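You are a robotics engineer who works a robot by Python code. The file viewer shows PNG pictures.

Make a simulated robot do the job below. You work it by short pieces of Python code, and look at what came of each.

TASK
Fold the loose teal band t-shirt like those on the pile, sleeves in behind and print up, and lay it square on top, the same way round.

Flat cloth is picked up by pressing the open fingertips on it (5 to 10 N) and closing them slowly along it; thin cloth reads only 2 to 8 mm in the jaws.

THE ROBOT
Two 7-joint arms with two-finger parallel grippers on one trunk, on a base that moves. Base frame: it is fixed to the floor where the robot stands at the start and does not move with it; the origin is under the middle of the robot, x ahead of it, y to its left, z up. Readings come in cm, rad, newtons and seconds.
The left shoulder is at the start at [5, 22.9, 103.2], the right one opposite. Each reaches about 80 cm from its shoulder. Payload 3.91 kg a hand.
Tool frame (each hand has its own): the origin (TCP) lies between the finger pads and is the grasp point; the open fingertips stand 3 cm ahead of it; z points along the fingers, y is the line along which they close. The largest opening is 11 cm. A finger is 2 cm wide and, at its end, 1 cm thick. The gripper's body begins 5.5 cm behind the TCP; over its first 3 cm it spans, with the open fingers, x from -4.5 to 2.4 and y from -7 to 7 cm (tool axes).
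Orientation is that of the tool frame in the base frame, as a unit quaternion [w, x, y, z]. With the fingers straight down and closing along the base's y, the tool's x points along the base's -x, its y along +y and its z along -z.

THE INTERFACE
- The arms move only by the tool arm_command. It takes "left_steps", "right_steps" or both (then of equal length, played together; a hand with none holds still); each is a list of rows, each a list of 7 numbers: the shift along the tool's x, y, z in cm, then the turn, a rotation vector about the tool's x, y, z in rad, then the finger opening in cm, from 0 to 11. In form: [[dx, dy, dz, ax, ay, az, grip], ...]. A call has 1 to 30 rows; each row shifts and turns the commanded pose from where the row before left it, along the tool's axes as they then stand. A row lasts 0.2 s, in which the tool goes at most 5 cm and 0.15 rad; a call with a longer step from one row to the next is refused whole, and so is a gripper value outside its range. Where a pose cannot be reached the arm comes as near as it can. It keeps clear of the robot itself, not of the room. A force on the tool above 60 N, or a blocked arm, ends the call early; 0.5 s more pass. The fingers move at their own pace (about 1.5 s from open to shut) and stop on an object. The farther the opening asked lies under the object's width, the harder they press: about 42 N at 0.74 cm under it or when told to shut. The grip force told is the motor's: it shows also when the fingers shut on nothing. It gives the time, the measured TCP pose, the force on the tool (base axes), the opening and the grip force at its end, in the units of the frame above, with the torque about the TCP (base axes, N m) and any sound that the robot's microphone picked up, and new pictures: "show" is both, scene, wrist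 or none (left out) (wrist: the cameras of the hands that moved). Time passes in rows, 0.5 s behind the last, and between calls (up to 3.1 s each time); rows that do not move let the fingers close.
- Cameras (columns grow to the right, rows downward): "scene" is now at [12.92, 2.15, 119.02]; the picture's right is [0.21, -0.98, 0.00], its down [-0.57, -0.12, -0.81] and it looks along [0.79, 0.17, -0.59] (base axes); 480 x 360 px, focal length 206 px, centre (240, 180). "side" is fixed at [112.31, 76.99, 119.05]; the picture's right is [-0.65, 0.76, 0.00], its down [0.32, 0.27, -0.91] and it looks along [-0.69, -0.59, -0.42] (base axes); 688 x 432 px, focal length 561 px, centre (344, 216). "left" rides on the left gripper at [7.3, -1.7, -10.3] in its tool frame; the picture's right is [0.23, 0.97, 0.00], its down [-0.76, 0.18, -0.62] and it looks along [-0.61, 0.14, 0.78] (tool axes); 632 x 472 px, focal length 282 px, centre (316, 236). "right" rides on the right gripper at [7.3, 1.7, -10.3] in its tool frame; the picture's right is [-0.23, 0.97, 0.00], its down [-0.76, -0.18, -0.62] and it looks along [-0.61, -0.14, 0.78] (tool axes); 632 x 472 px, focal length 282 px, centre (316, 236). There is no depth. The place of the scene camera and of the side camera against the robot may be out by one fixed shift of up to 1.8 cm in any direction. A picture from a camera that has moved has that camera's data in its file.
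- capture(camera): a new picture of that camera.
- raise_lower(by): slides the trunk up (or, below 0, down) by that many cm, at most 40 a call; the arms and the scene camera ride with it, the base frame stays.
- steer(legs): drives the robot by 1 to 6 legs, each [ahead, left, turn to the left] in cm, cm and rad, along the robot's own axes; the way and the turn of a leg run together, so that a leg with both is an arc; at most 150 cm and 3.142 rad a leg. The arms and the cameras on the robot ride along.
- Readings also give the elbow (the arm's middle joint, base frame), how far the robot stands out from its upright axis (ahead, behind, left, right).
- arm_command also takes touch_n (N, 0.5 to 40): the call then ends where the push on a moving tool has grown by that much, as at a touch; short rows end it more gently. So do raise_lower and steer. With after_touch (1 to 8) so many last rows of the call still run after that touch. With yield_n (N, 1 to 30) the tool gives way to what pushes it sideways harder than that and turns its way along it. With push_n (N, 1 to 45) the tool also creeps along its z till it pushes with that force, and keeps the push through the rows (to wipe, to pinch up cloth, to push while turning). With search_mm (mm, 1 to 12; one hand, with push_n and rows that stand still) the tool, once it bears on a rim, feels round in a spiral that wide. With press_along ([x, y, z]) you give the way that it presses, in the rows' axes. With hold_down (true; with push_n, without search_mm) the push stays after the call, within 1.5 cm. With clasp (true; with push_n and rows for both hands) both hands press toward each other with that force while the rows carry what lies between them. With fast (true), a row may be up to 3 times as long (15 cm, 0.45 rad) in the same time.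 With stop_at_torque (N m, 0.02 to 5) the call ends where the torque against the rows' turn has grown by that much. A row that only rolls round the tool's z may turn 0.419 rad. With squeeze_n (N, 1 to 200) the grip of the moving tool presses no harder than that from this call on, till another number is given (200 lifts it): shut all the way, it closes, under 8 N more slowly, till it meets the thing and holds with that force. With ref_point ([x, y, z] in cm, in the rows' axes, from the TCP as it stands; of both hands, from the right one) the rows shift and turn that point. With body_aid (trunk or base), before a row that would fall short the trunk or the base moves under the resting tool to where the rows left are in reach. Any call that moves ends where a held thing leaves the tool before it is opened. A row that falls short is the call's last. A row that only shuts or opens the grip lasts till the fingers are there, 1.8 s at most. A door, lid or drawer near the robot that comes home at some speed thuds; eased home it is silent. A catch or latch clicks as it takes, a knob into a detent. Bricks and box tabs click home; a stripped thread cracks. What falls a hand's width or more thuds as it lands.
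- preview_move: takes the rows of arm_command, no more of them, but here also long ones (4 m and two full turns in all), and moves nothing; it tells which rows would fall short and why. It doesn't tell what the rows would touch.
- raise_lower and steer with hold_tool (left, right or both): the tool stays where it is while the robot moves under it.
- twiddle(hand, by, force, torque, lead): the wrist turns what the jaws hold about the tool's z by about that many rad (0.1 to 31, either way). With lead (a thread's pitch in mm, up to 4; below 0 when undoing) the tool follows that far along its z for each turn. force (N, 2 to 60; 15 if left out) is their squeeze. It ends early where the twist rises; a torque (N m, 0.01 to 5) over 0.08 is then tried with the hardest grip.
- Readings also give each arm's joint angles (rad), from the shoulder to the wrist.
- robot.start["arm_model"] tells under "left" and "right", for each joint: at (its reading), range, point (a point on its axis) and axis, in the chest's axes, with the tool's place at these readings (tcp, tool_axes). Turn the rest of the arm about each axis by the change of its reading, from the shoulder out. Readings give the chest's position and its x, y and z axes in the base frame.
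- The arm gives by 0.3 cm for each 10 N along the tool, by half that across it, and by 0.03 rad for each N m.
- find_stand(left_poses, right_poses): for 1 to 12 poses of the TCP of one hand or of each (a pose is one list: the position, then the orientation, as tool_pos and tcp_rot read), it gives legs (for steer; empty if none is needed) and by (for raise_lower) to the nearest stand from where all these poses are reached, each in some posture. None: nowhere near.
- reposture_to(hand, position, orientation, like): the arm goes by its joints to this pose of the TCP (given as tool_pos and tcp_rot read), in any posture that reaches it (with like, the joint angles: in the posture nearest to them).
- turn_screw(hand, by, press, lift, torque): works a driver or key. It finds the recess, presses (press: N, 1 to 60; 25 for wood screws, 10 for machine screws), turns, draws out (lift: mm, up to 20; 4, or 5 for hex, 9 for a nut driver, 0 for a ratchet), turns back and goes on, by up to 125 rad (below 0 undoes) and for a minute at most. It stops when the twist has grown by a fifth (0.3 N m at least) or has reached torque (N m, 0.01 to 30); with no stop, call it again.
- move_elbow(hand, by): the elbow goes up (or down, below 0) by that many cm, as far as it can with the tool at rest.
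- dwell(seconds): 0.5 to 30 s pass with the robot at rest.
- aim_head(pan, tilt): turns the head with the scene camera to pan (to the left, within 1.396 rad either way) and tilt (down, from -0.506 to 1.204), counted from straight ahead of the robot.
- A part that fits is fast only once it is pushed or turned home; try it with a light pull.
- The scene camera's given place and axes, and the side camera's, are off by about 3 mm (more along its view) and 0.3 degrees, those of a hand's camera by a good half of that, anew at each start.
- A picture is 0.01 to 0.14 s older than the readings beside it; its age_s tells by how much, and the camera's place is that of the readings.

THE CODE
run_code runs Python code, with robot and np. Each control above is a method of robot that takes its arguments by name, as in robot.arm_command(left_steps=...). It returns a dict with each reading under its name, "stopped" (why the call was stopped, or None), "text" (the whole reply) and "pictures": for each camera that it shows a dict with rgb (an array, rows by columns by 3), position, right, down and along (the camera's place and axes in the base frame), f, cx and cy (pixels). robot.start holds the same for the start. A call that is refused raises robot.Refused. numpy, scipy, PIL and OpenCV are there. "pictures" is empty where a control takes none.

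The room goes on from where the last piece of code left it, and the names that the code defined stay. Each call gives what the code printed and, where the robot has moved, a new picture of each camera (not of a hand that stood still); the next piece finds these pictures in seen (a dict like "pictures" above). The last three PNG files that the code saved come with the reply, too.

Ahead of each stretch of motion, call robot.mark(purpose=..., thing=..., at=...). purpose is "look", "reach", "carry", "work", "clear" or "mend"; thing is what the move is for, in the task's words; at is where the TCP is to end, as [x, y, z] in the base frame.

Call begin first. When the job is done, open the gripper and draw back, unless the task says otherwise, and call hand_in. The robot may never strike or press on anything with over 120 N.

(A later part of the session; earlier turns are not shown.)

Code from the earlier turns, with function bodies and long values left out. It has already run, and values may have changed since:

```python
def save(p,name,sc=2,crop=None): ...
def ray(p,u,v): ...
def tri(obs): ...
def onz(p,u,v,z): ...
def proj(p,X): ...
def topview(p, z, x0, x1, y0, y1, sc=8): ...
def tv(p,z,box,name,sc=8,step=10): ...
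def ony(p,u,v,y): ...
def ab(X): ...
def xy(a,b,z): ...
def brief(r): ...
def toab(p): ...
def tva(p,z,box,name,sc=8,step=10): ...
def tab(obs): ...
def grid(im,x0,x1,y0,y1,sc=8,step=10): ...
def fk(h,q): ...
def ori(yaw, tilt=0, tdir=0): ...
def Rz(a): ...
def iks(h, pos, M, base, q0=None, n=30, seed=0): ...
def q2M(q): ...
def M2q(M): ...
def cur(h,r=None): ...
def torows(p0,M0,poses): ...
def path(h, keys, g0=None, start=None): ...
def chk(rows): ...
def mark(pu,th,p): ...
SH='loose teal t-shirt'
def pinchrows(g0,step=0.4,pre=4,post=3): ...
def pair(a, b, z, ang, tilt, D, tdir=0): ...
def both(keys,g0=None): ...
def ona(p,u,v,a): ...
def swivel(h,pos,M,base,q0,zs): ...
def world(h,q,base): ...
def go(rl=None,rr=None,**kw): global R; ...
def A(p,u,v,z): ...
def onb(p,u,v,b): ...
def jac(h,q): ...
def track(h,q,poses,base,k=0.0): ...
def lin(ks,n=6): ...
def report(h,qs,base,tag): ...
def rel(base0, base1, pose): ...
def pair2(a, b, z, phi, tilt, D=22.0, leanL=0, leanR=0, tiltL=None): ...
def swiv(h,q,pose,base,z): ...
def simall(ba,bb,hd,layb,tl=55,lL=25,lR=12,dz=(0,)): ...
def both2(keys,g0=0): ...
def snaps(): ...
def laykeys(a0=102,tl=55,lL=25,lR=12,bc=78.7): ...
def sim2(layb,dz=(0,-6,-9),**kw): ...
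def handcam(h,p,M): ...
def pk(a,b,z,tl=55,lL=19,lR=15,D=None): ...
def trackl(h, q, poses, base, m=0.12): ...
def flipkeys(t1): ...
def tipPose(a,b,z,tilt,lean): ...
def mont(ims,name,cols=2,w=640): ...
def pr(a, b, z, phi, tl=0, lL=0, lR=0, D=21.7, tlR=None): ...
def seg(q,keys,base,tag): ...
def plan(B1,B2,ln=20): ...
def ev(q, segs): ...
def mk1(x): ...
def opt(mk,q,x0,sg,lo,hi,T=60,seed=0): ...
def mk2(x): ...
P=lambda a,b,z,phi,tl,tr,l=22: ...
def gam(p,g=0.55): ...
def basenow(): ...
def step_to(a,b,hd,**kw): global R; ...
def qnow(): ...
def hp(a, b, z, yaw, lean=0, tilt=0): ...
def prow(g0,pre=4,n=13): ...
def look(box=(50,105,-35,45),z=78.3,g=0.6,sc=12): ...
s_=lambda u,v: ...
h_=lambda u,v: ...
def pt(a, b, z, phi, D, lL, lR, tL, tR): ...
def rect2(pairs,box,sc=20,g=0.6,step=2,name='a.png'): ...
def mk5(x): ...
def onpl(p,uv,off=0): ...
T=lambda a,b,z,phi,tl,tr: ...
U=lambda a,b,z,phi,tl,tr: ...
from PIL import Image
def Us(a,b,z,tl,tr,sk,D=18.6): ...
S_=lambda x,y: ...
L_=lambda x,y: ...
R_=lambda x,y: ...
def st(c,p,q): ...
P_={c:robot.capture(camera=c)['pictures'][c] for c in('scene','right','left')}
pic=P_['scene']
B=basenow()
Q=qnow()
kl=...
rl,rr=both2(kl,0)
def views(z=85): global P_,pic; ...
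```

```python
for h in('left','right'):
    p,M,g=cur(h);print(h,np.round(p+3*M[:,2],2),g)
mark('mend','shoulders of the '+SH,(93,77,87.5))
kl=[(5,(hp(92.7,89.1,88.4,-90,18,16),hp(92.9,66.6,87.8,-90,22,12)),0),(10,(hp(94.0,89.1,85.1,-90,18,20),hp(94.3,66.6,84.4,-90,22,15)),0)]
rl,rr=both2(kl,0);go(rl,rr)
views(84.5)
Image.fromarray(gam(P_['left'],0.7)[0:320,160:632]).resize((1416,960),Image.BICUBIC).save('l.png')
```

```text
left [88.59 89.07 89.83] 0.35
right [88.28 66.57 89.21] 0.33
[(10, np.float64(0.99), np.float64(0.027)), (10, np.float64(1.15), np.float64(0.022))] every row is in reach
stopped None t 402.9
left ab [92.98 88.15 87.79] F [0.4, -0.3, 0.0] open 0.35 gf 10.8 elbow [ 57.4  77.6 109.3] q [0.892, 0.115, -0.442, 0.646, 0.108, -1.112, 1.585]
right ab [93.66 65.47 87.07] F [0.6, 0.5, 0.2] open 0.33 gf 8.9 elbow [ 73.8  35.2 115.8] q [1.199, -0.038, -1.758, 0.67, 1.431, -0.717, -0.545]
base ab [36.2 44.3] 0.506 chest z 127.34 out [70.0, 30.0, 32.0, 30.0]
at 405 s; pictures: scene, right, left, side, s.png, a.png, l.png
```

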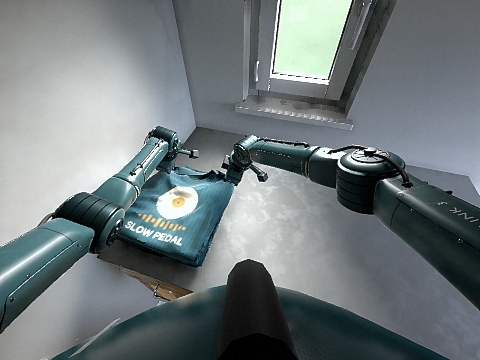

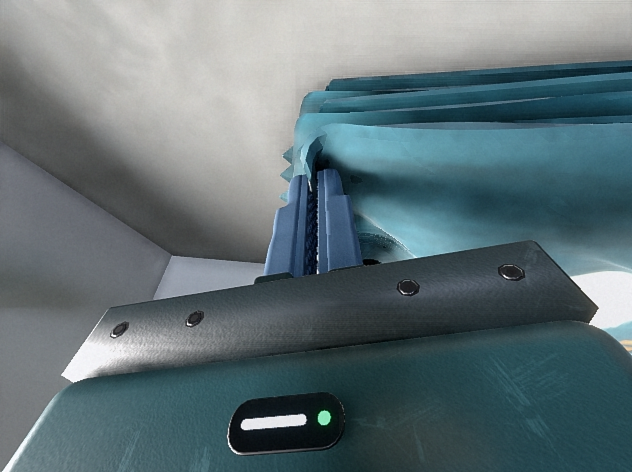

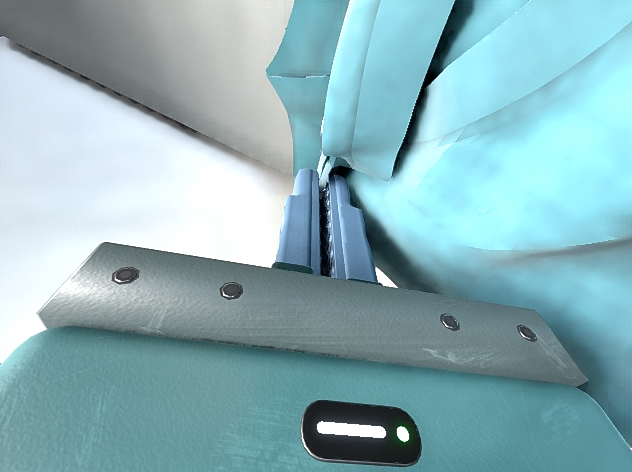

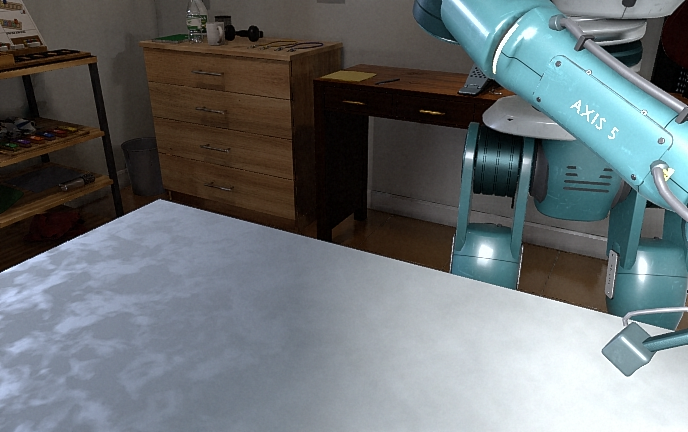

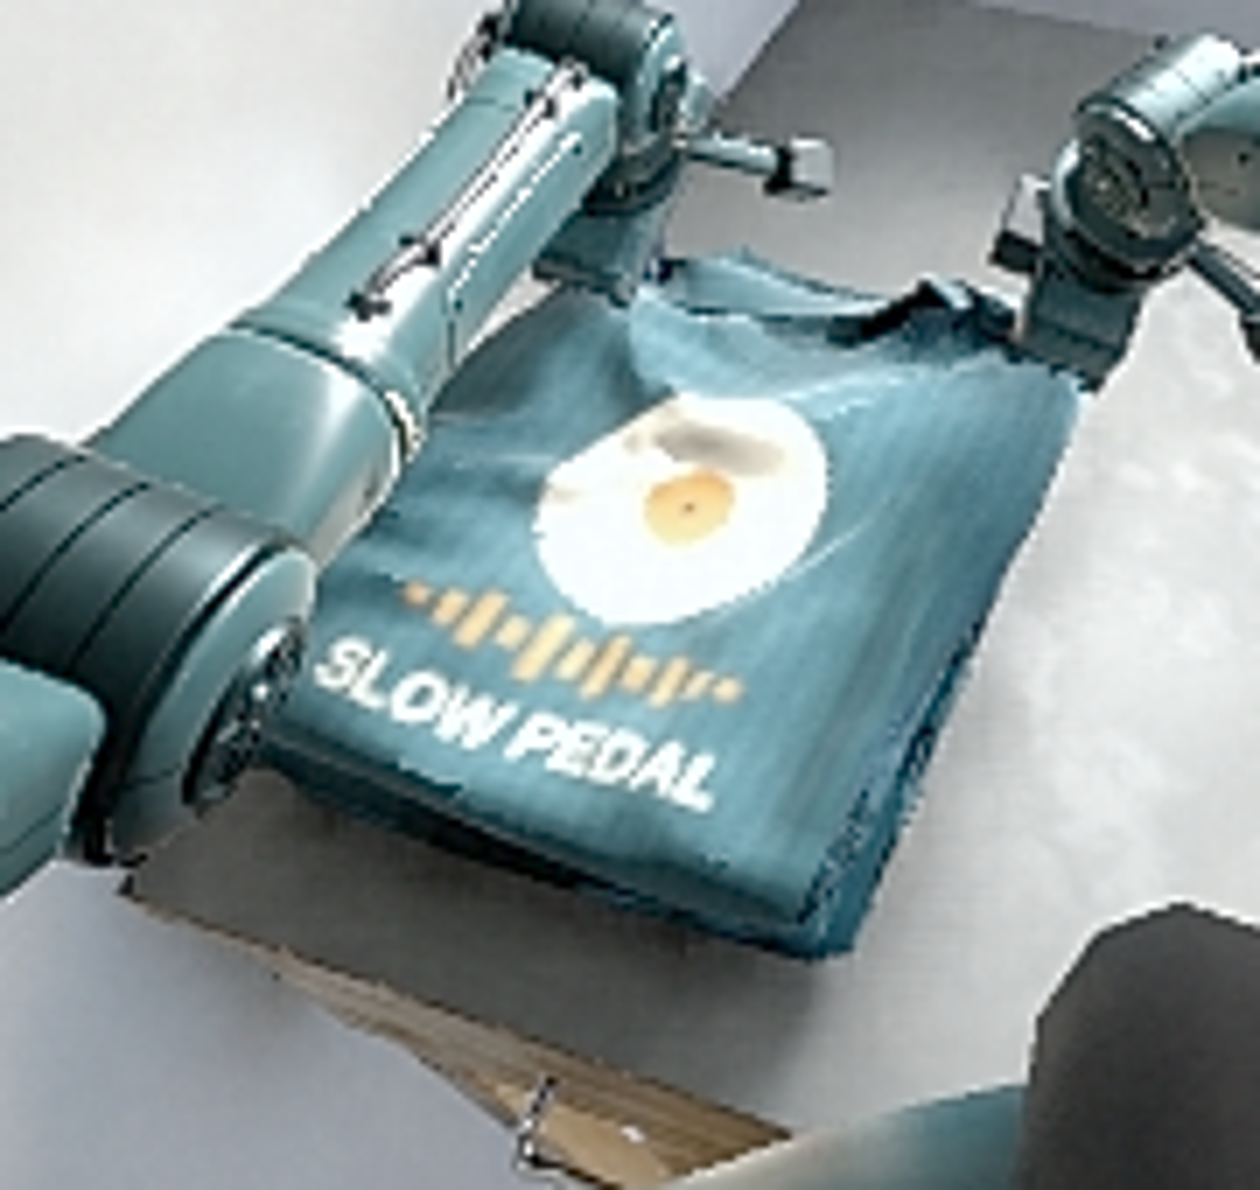

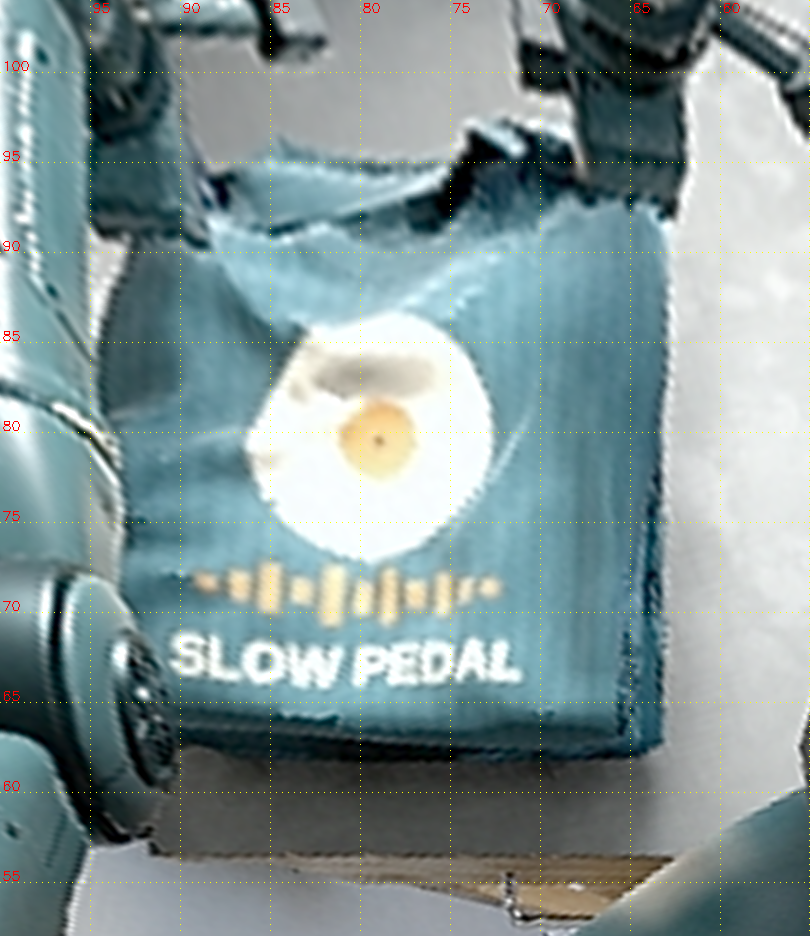

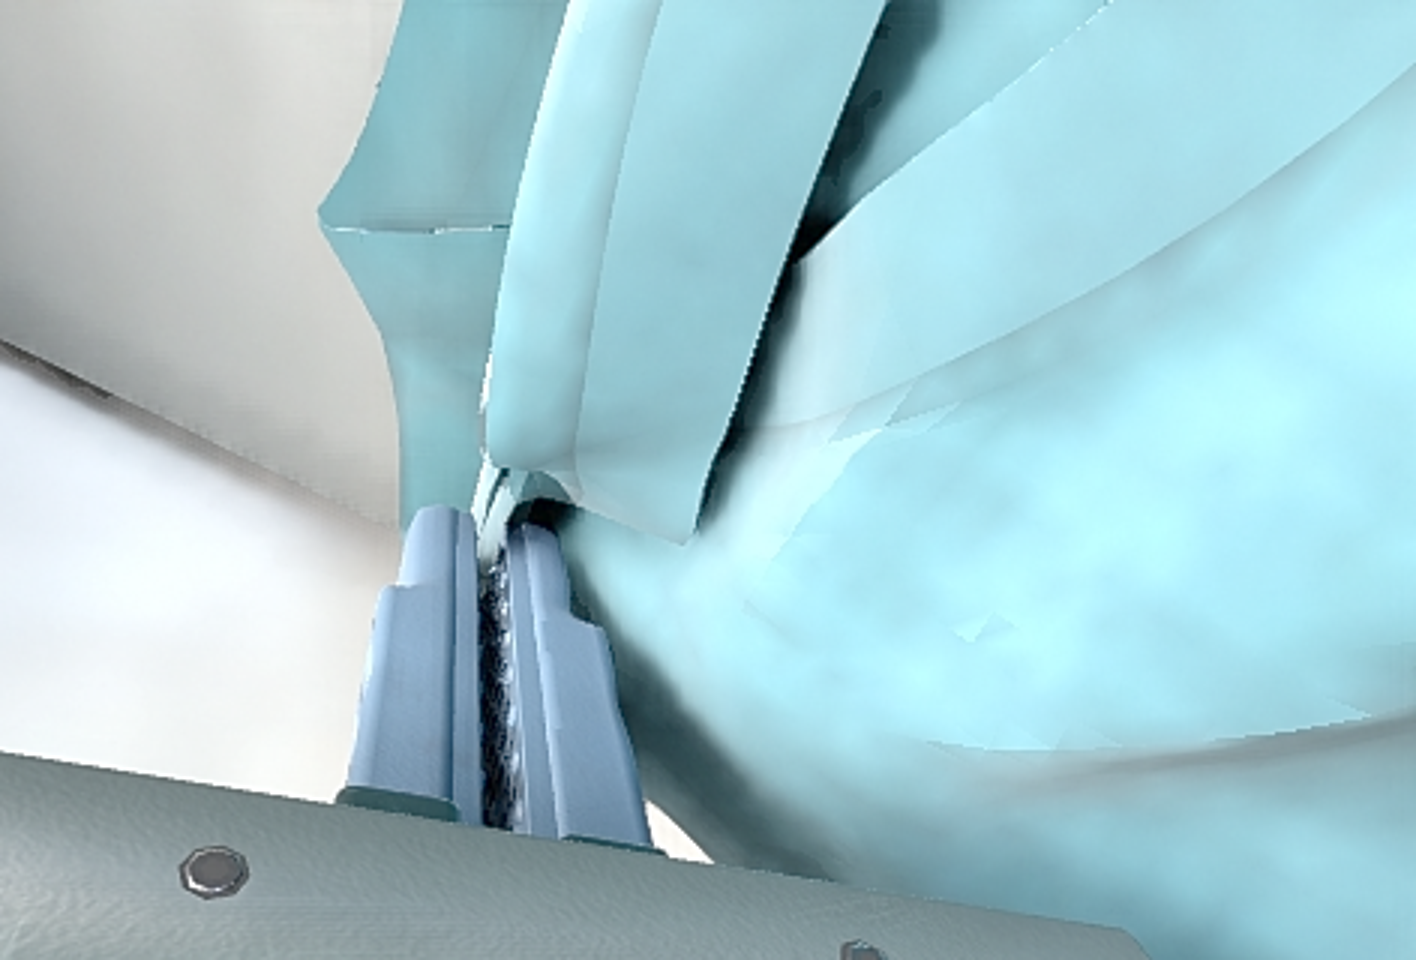

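```python
mark('clear','shoulders of the '+SH,(94,76,93))
kl=[(3,(hp(95.3,89.1,85.6,-90,18,22),hp(95.6,66.6,84.85,-90,22,17)),3.0),(7,(hp(97.2,89.0,86.4,-90,18,27),hp(97.4,66.6,85.7,-90,23,21)),3.0),(11,(hp(96.0,87.6,90.8,-90,18,25),hp(96.2,65.3,90.2,-90,23,19)),3.0)]
seg(qnow(),[k[1] for k in kl],basenow(),'rel')
rl,rr=both2(kl,0.6);go(rl,rr)
views(84.5)
Image.fromarray(gam(P_['left'],0.7)[0:320,160:632]).resize((1416,960),Image.BICUBIC).save('l.png')
```

```text
rel left margin 0.49 (j2) |q6|min 0.97 maxstep 0.05 elbow b max 78 zmin 109 end q [ 0.88  0.13 -0.43  0.85  0.11 -1.21  1.62] elb [ 57.  78. 109.]
   rel right margin 0.36 (j2) |q6|min 0.65 maxstep 0.04 elbow b max 35 zmin 116 end q [ 1.33  0.1  -1.8   0.94  1.33 -0.74 -0.36] elb [ 77.  31. 119.]
[(11, np.float64(1.69), np.float64(0.022)), (11, np.float64(1.7), np.float64(0.018))] every row is in reach
stopped None t 409.3
left ab [94.81 86.75 93.28] F [0.1, -0.2, -0.6] open 3.0 gf 0.1 elbow [ 57.2  77.9 109.2] q [0.883, 0.126, -0.419, 0.834, 0.101, -1.203, 1.607]
right ab [95.19 64.19 92.76] F [0.8, 0.6, -0.4] open 3.0 gf 0.0 elbow [ 76.4  31.9 119.8] q [1.339, 0.087, -1.82, 0.923, 1.353, -0.728, -0.363]
base ab [36.2 44.3] 0.506 chest z 127.42 out [72.0, 30.0, 32.0, 30.0]
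at 409 s; pictures: scene, right, left, side, s.png, a.png, l.png
```

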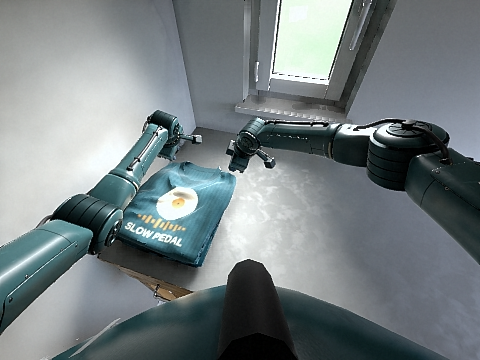

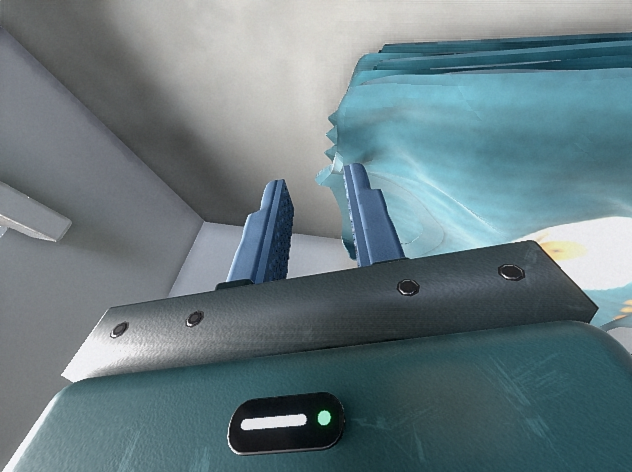

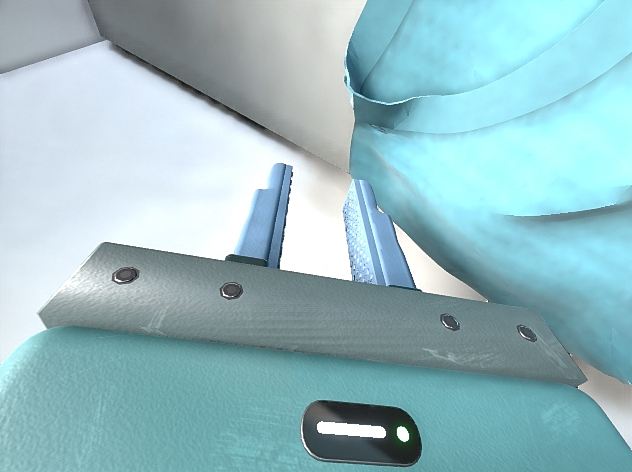

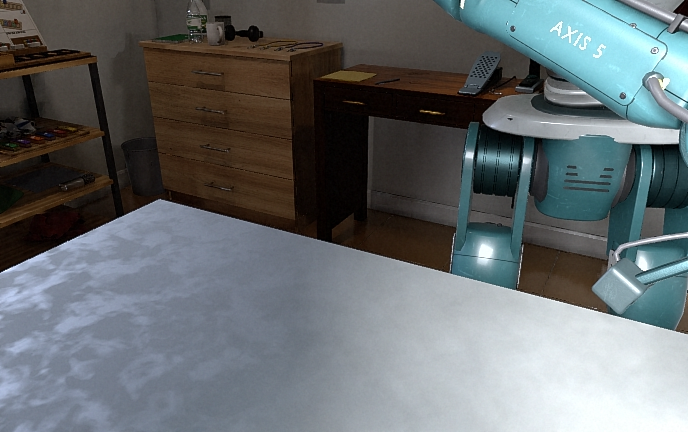

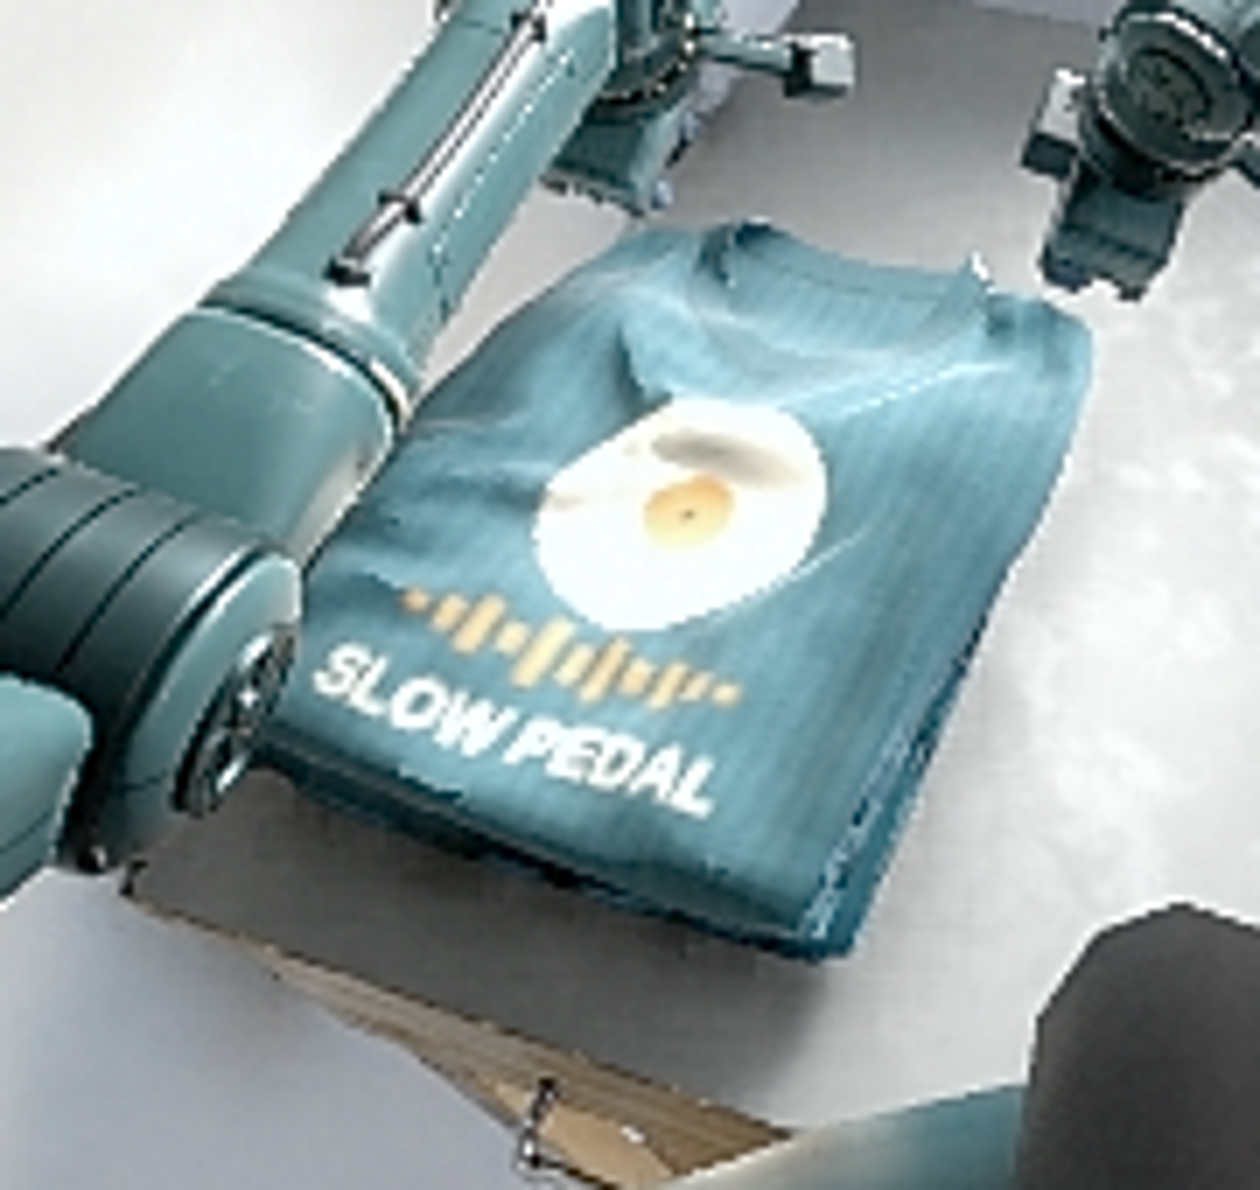

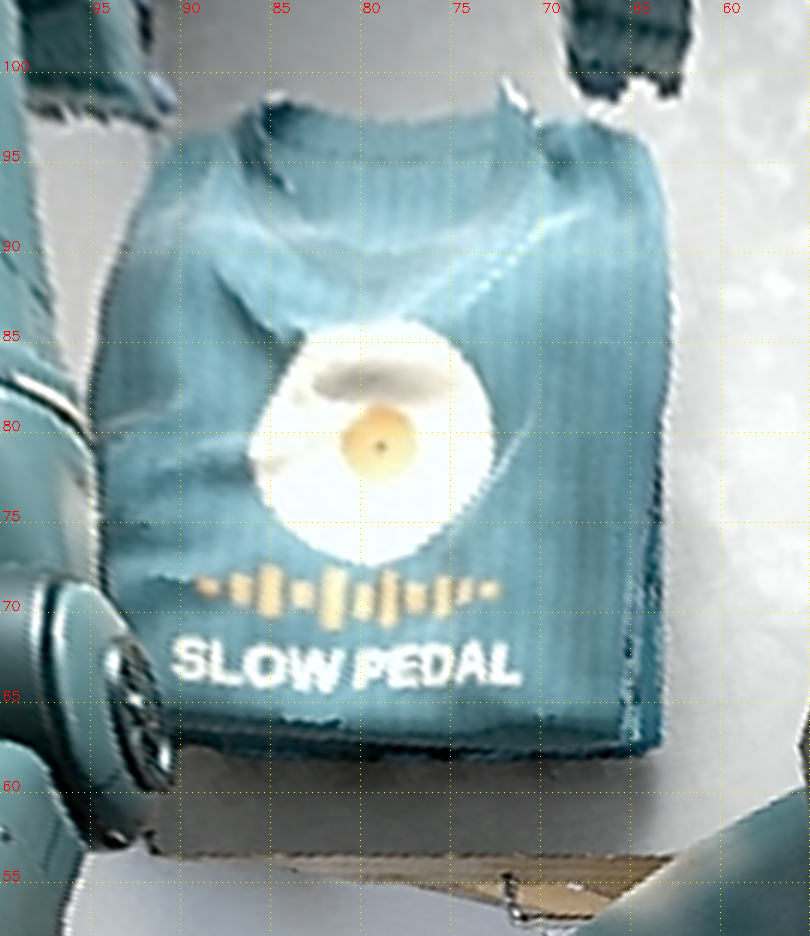

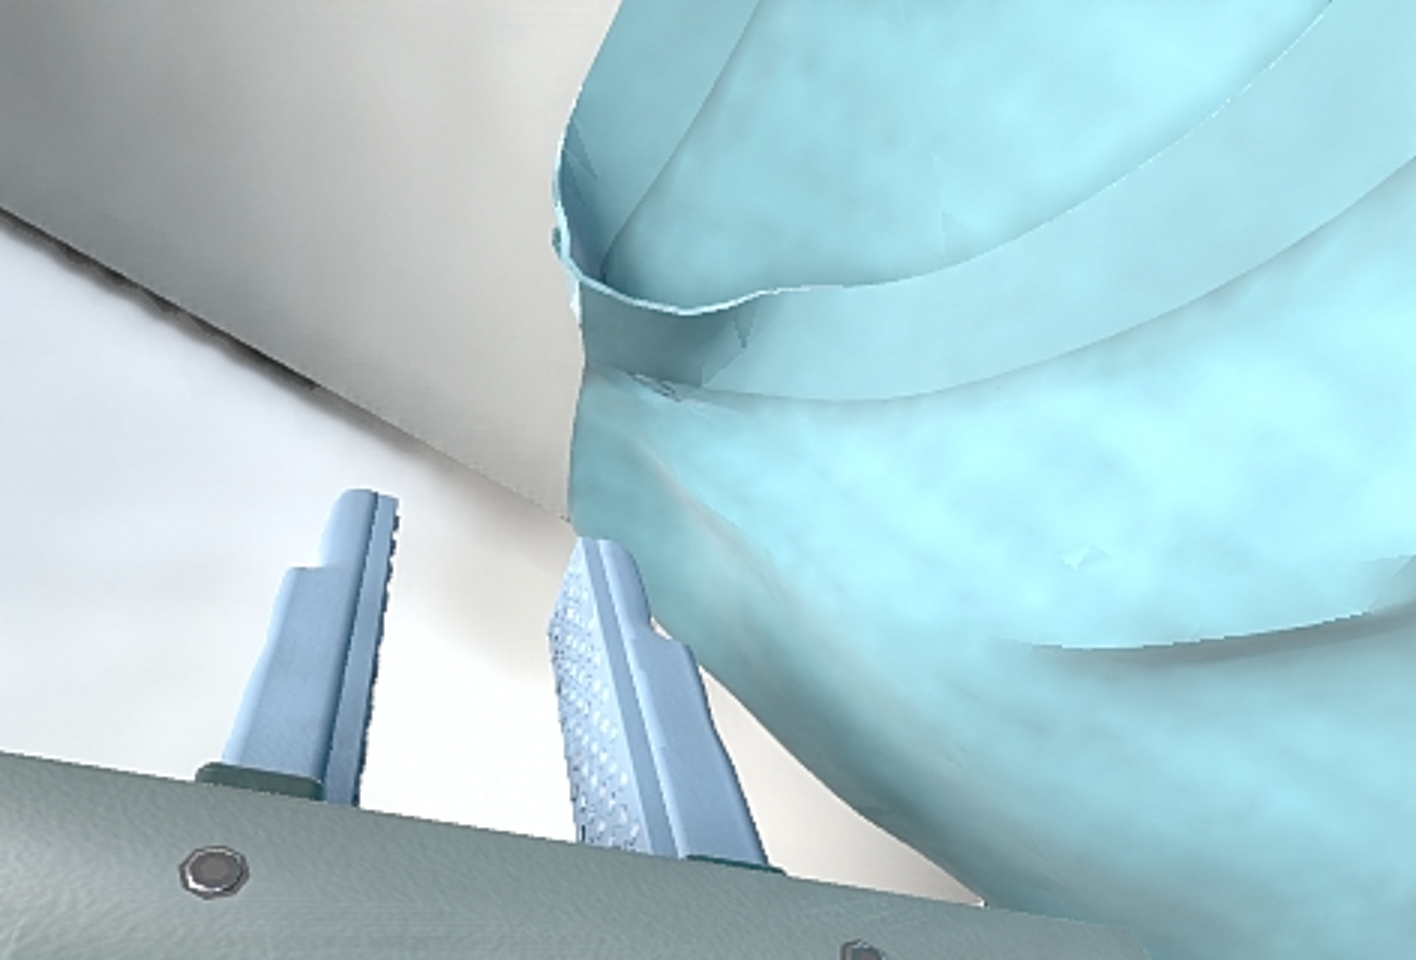

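```python
views(84.5)
for h in('left','right'):
    p,M,g=cur(h);print(h,np.round(p+3*M[:,2],2),g)
L3=lambda x,y:(P_['left'],160+x/3,y/3)
print('print',tab([S_(688,514),(P_['right'],541,244)]))
print('L neck base',tab([L3(585,365),S_(700,232)]))
print('crease end',tab([L3(1030,648),S_(618,315)]))
for z in (84,86,88):
    for c in ('left',):
        q_=dict(P_[c]);q_['rgb']=gam(P_[c],1.2);tva(q_,z,(76,102,74,98),f'{c}{z}.png',20,2)
    q_=dict(P_['scene']);q_['rgb']=gam(q_,1.0);tva(q_,z,(76,102,74,98),f'sc{z}.png',20,2)
ims=[[np.array(Image.open(f'{c}{z}.png').convert('RGB')) for z in (84,86,88)] for c in('left','sc')]
Image.fromarray(np.vstack([np.hstack(r) for r in ims])).save('m.png')
Image.fromarray(gam(P_['right'],0.8)[0:340,280:632]).resize((1232,1190),Image.BICUBIC).save('r.png')
```

```text
left [96.02 87.67 90.69] 3.0
right [96.1  65.34 90.15] 3.0
print (array([79.65, 79.31, 84.08]), array([0.22, 0.22]))
L neck base (array([96.67, 87.21, 84.49]), array([0.19, 0.19]))
crease end (array([87.08, 85.85, 87.9 ]), array([0.26, 0.26]))
at 409 s; pictures: sc88.png, m.png, r.png
```

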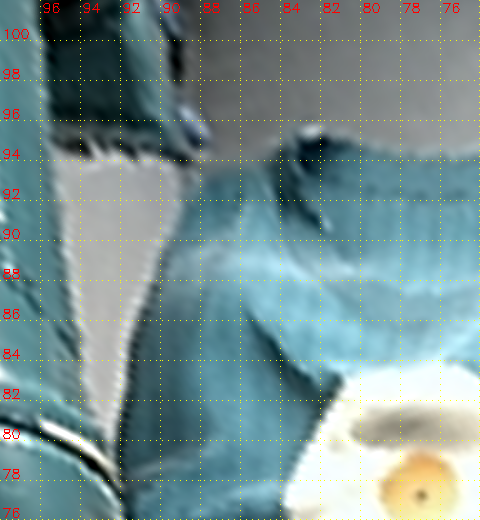

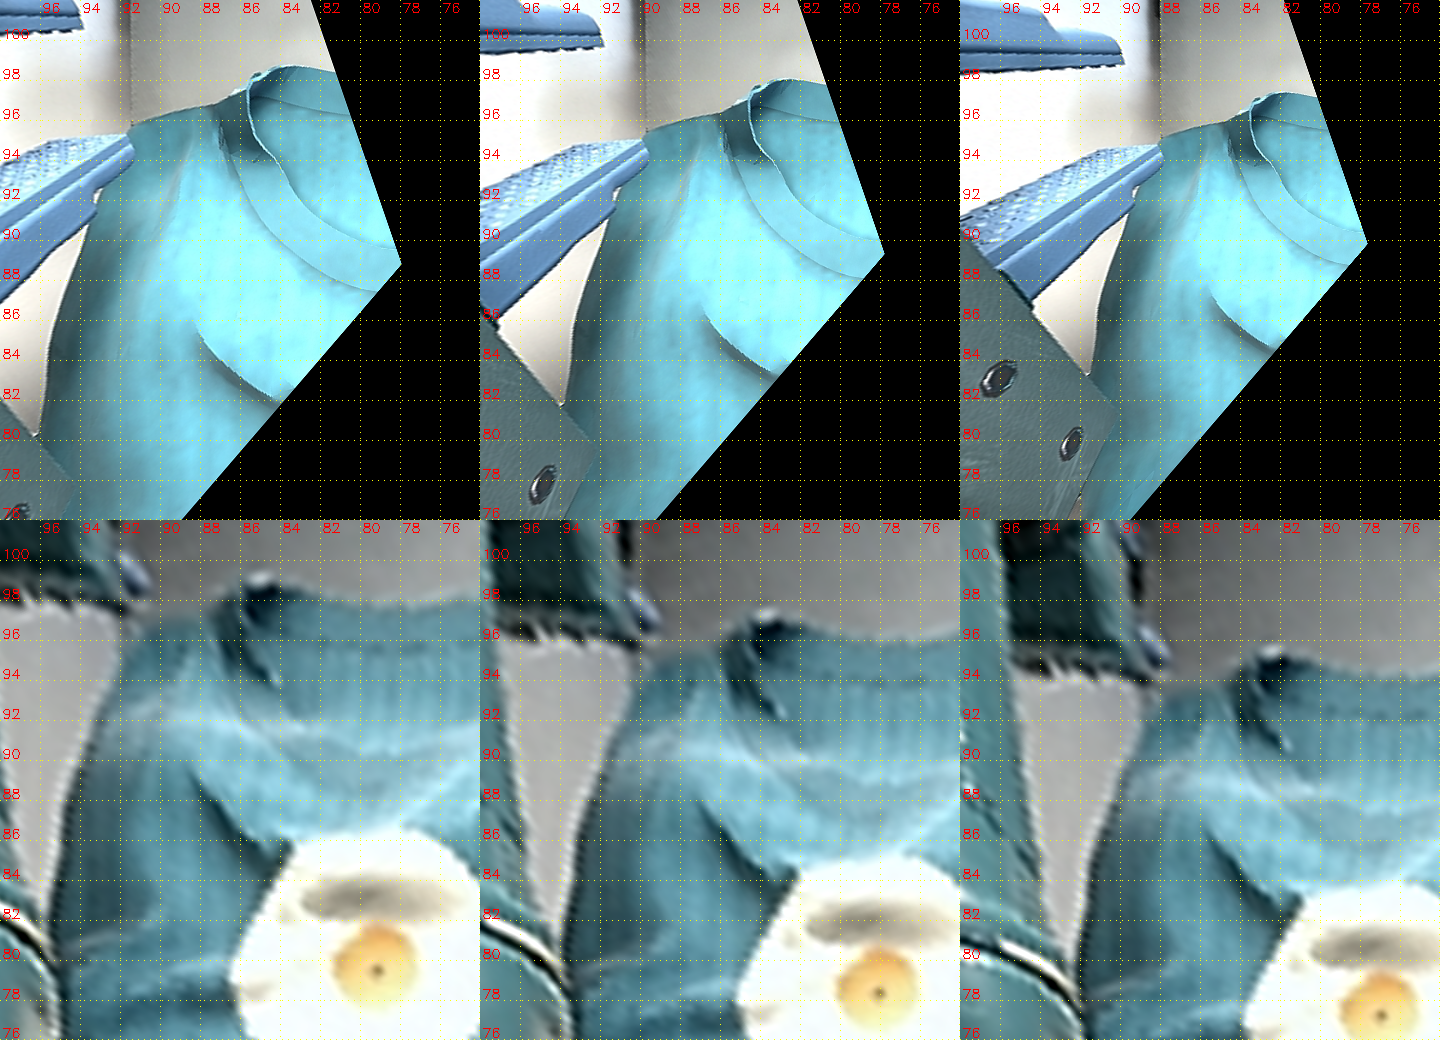

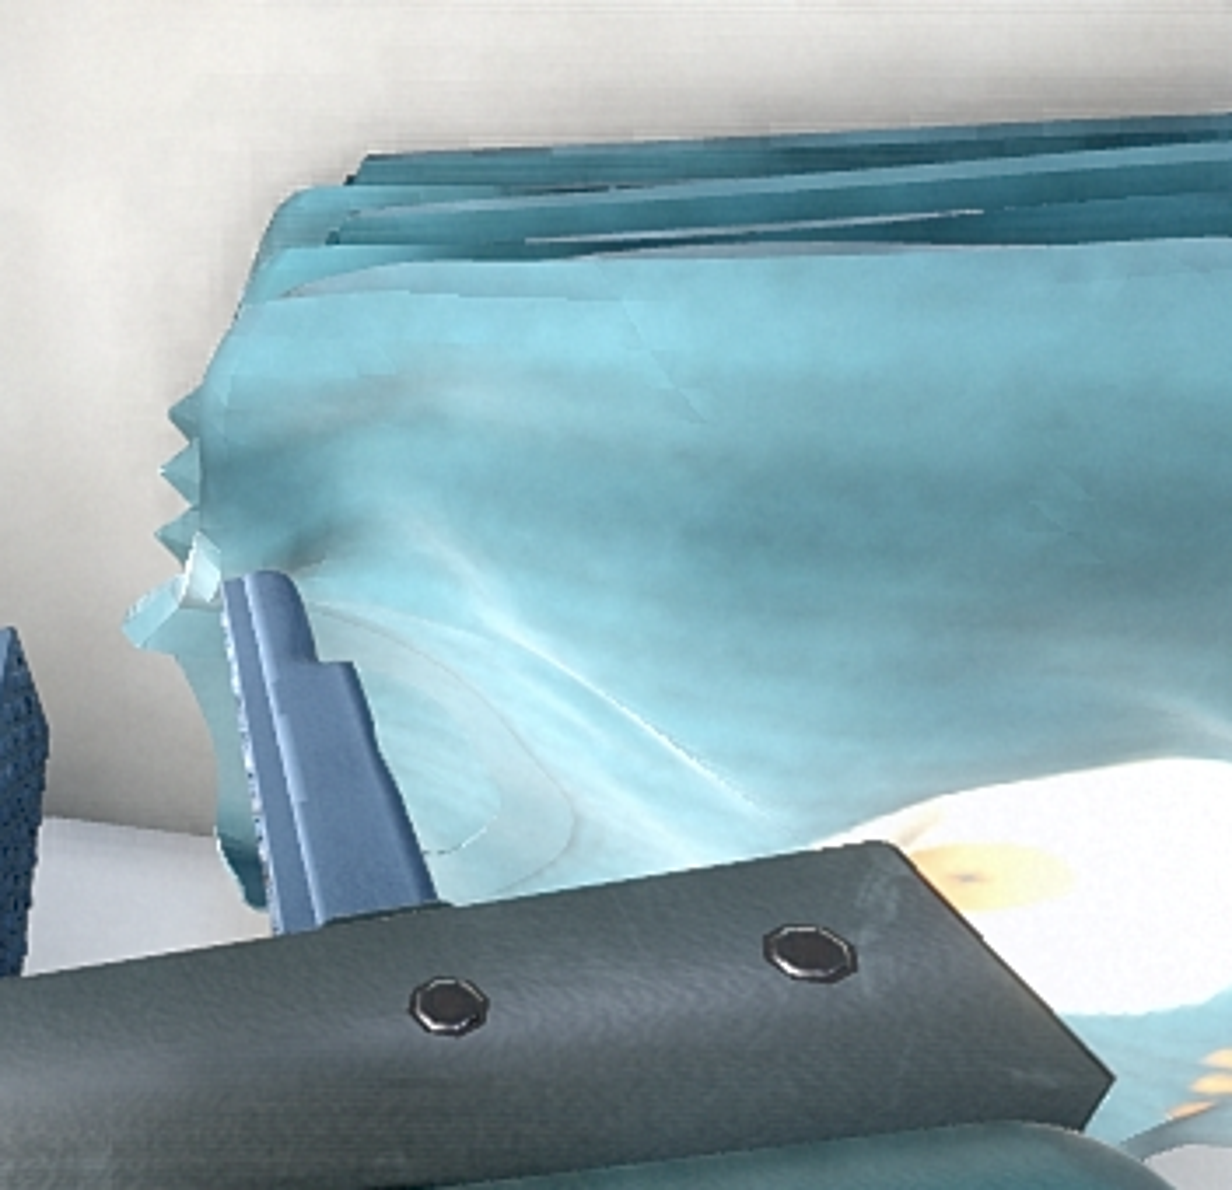

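```python
P0=P_
mark('mend','bump in the '+SH,(85,86,95.5))
kl=[(8,(hp(85.5,86.3,93.0,-90,16,8),hp(82,60.5,93.5,-90,20,8)),3.0)]
seg(qnow(),[k[1] for k in kl],basenow(),'hov')
rl,rr=both2(kl,3.0);go(rl,rr)
views(85)
Image.fromarray(gam(P_['left'],1.0)[0:320,100:632]).resize((1596,960),Image.BICUBIC).save('l.png')
Image.fromarray(gam(P_['right'],0.9)[0:300,100:632]).resize((1596,900),Image.BICUBIC).save('r.png')
```

```text
hov left margin 0.26 (j6) |q6|min 1.28 maxstep 0.07 elbow b max 80 zmin 106 end q [ 0.74  0.23 -0.41  1.26  0.17 -1.75  1.54] elb [ 53.  80. 106.]
   hov right margin 0.53 (j2) |q6|min 0.75 maxstep 0.10 elbow b max 31 zmin 120 end q [ 1.46  0.33 -1.86  1.62  1.26 -0.91  0.11] elb [ 78.  25. 124.]
[(8, np.float64(1.27), np.float64(0.038)), (8, np.float64(1.85), np.float64(0.025))] every row is in reach
stopped None t 411.5
left ab [85.16 85.42 95.91] F [0.2, 0.0, 0.1] open 3.0 gf 0.0 elbow [ 53.5  80.4 106.6] q [0.759, 0.239, -0.433, 1.25, 0.194, -1.747, 1.559]
right ab [81.66 59.44 96.31] F [0.9, 0.4, -0.2] open 3.0 gf 0.1 elbow [ 78.2  24.5 123.9] q [1.477, 0.333, -1.876, 1.616, 1.278, -0.899, 0.098]
base ab [36.2 44.3] 0.506 chest z 127.3 out [64.0, 30.0, 36.0, 37.0]
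at 411 s; pictures: scene, right, left, side, a.png, l.png, r.png
```

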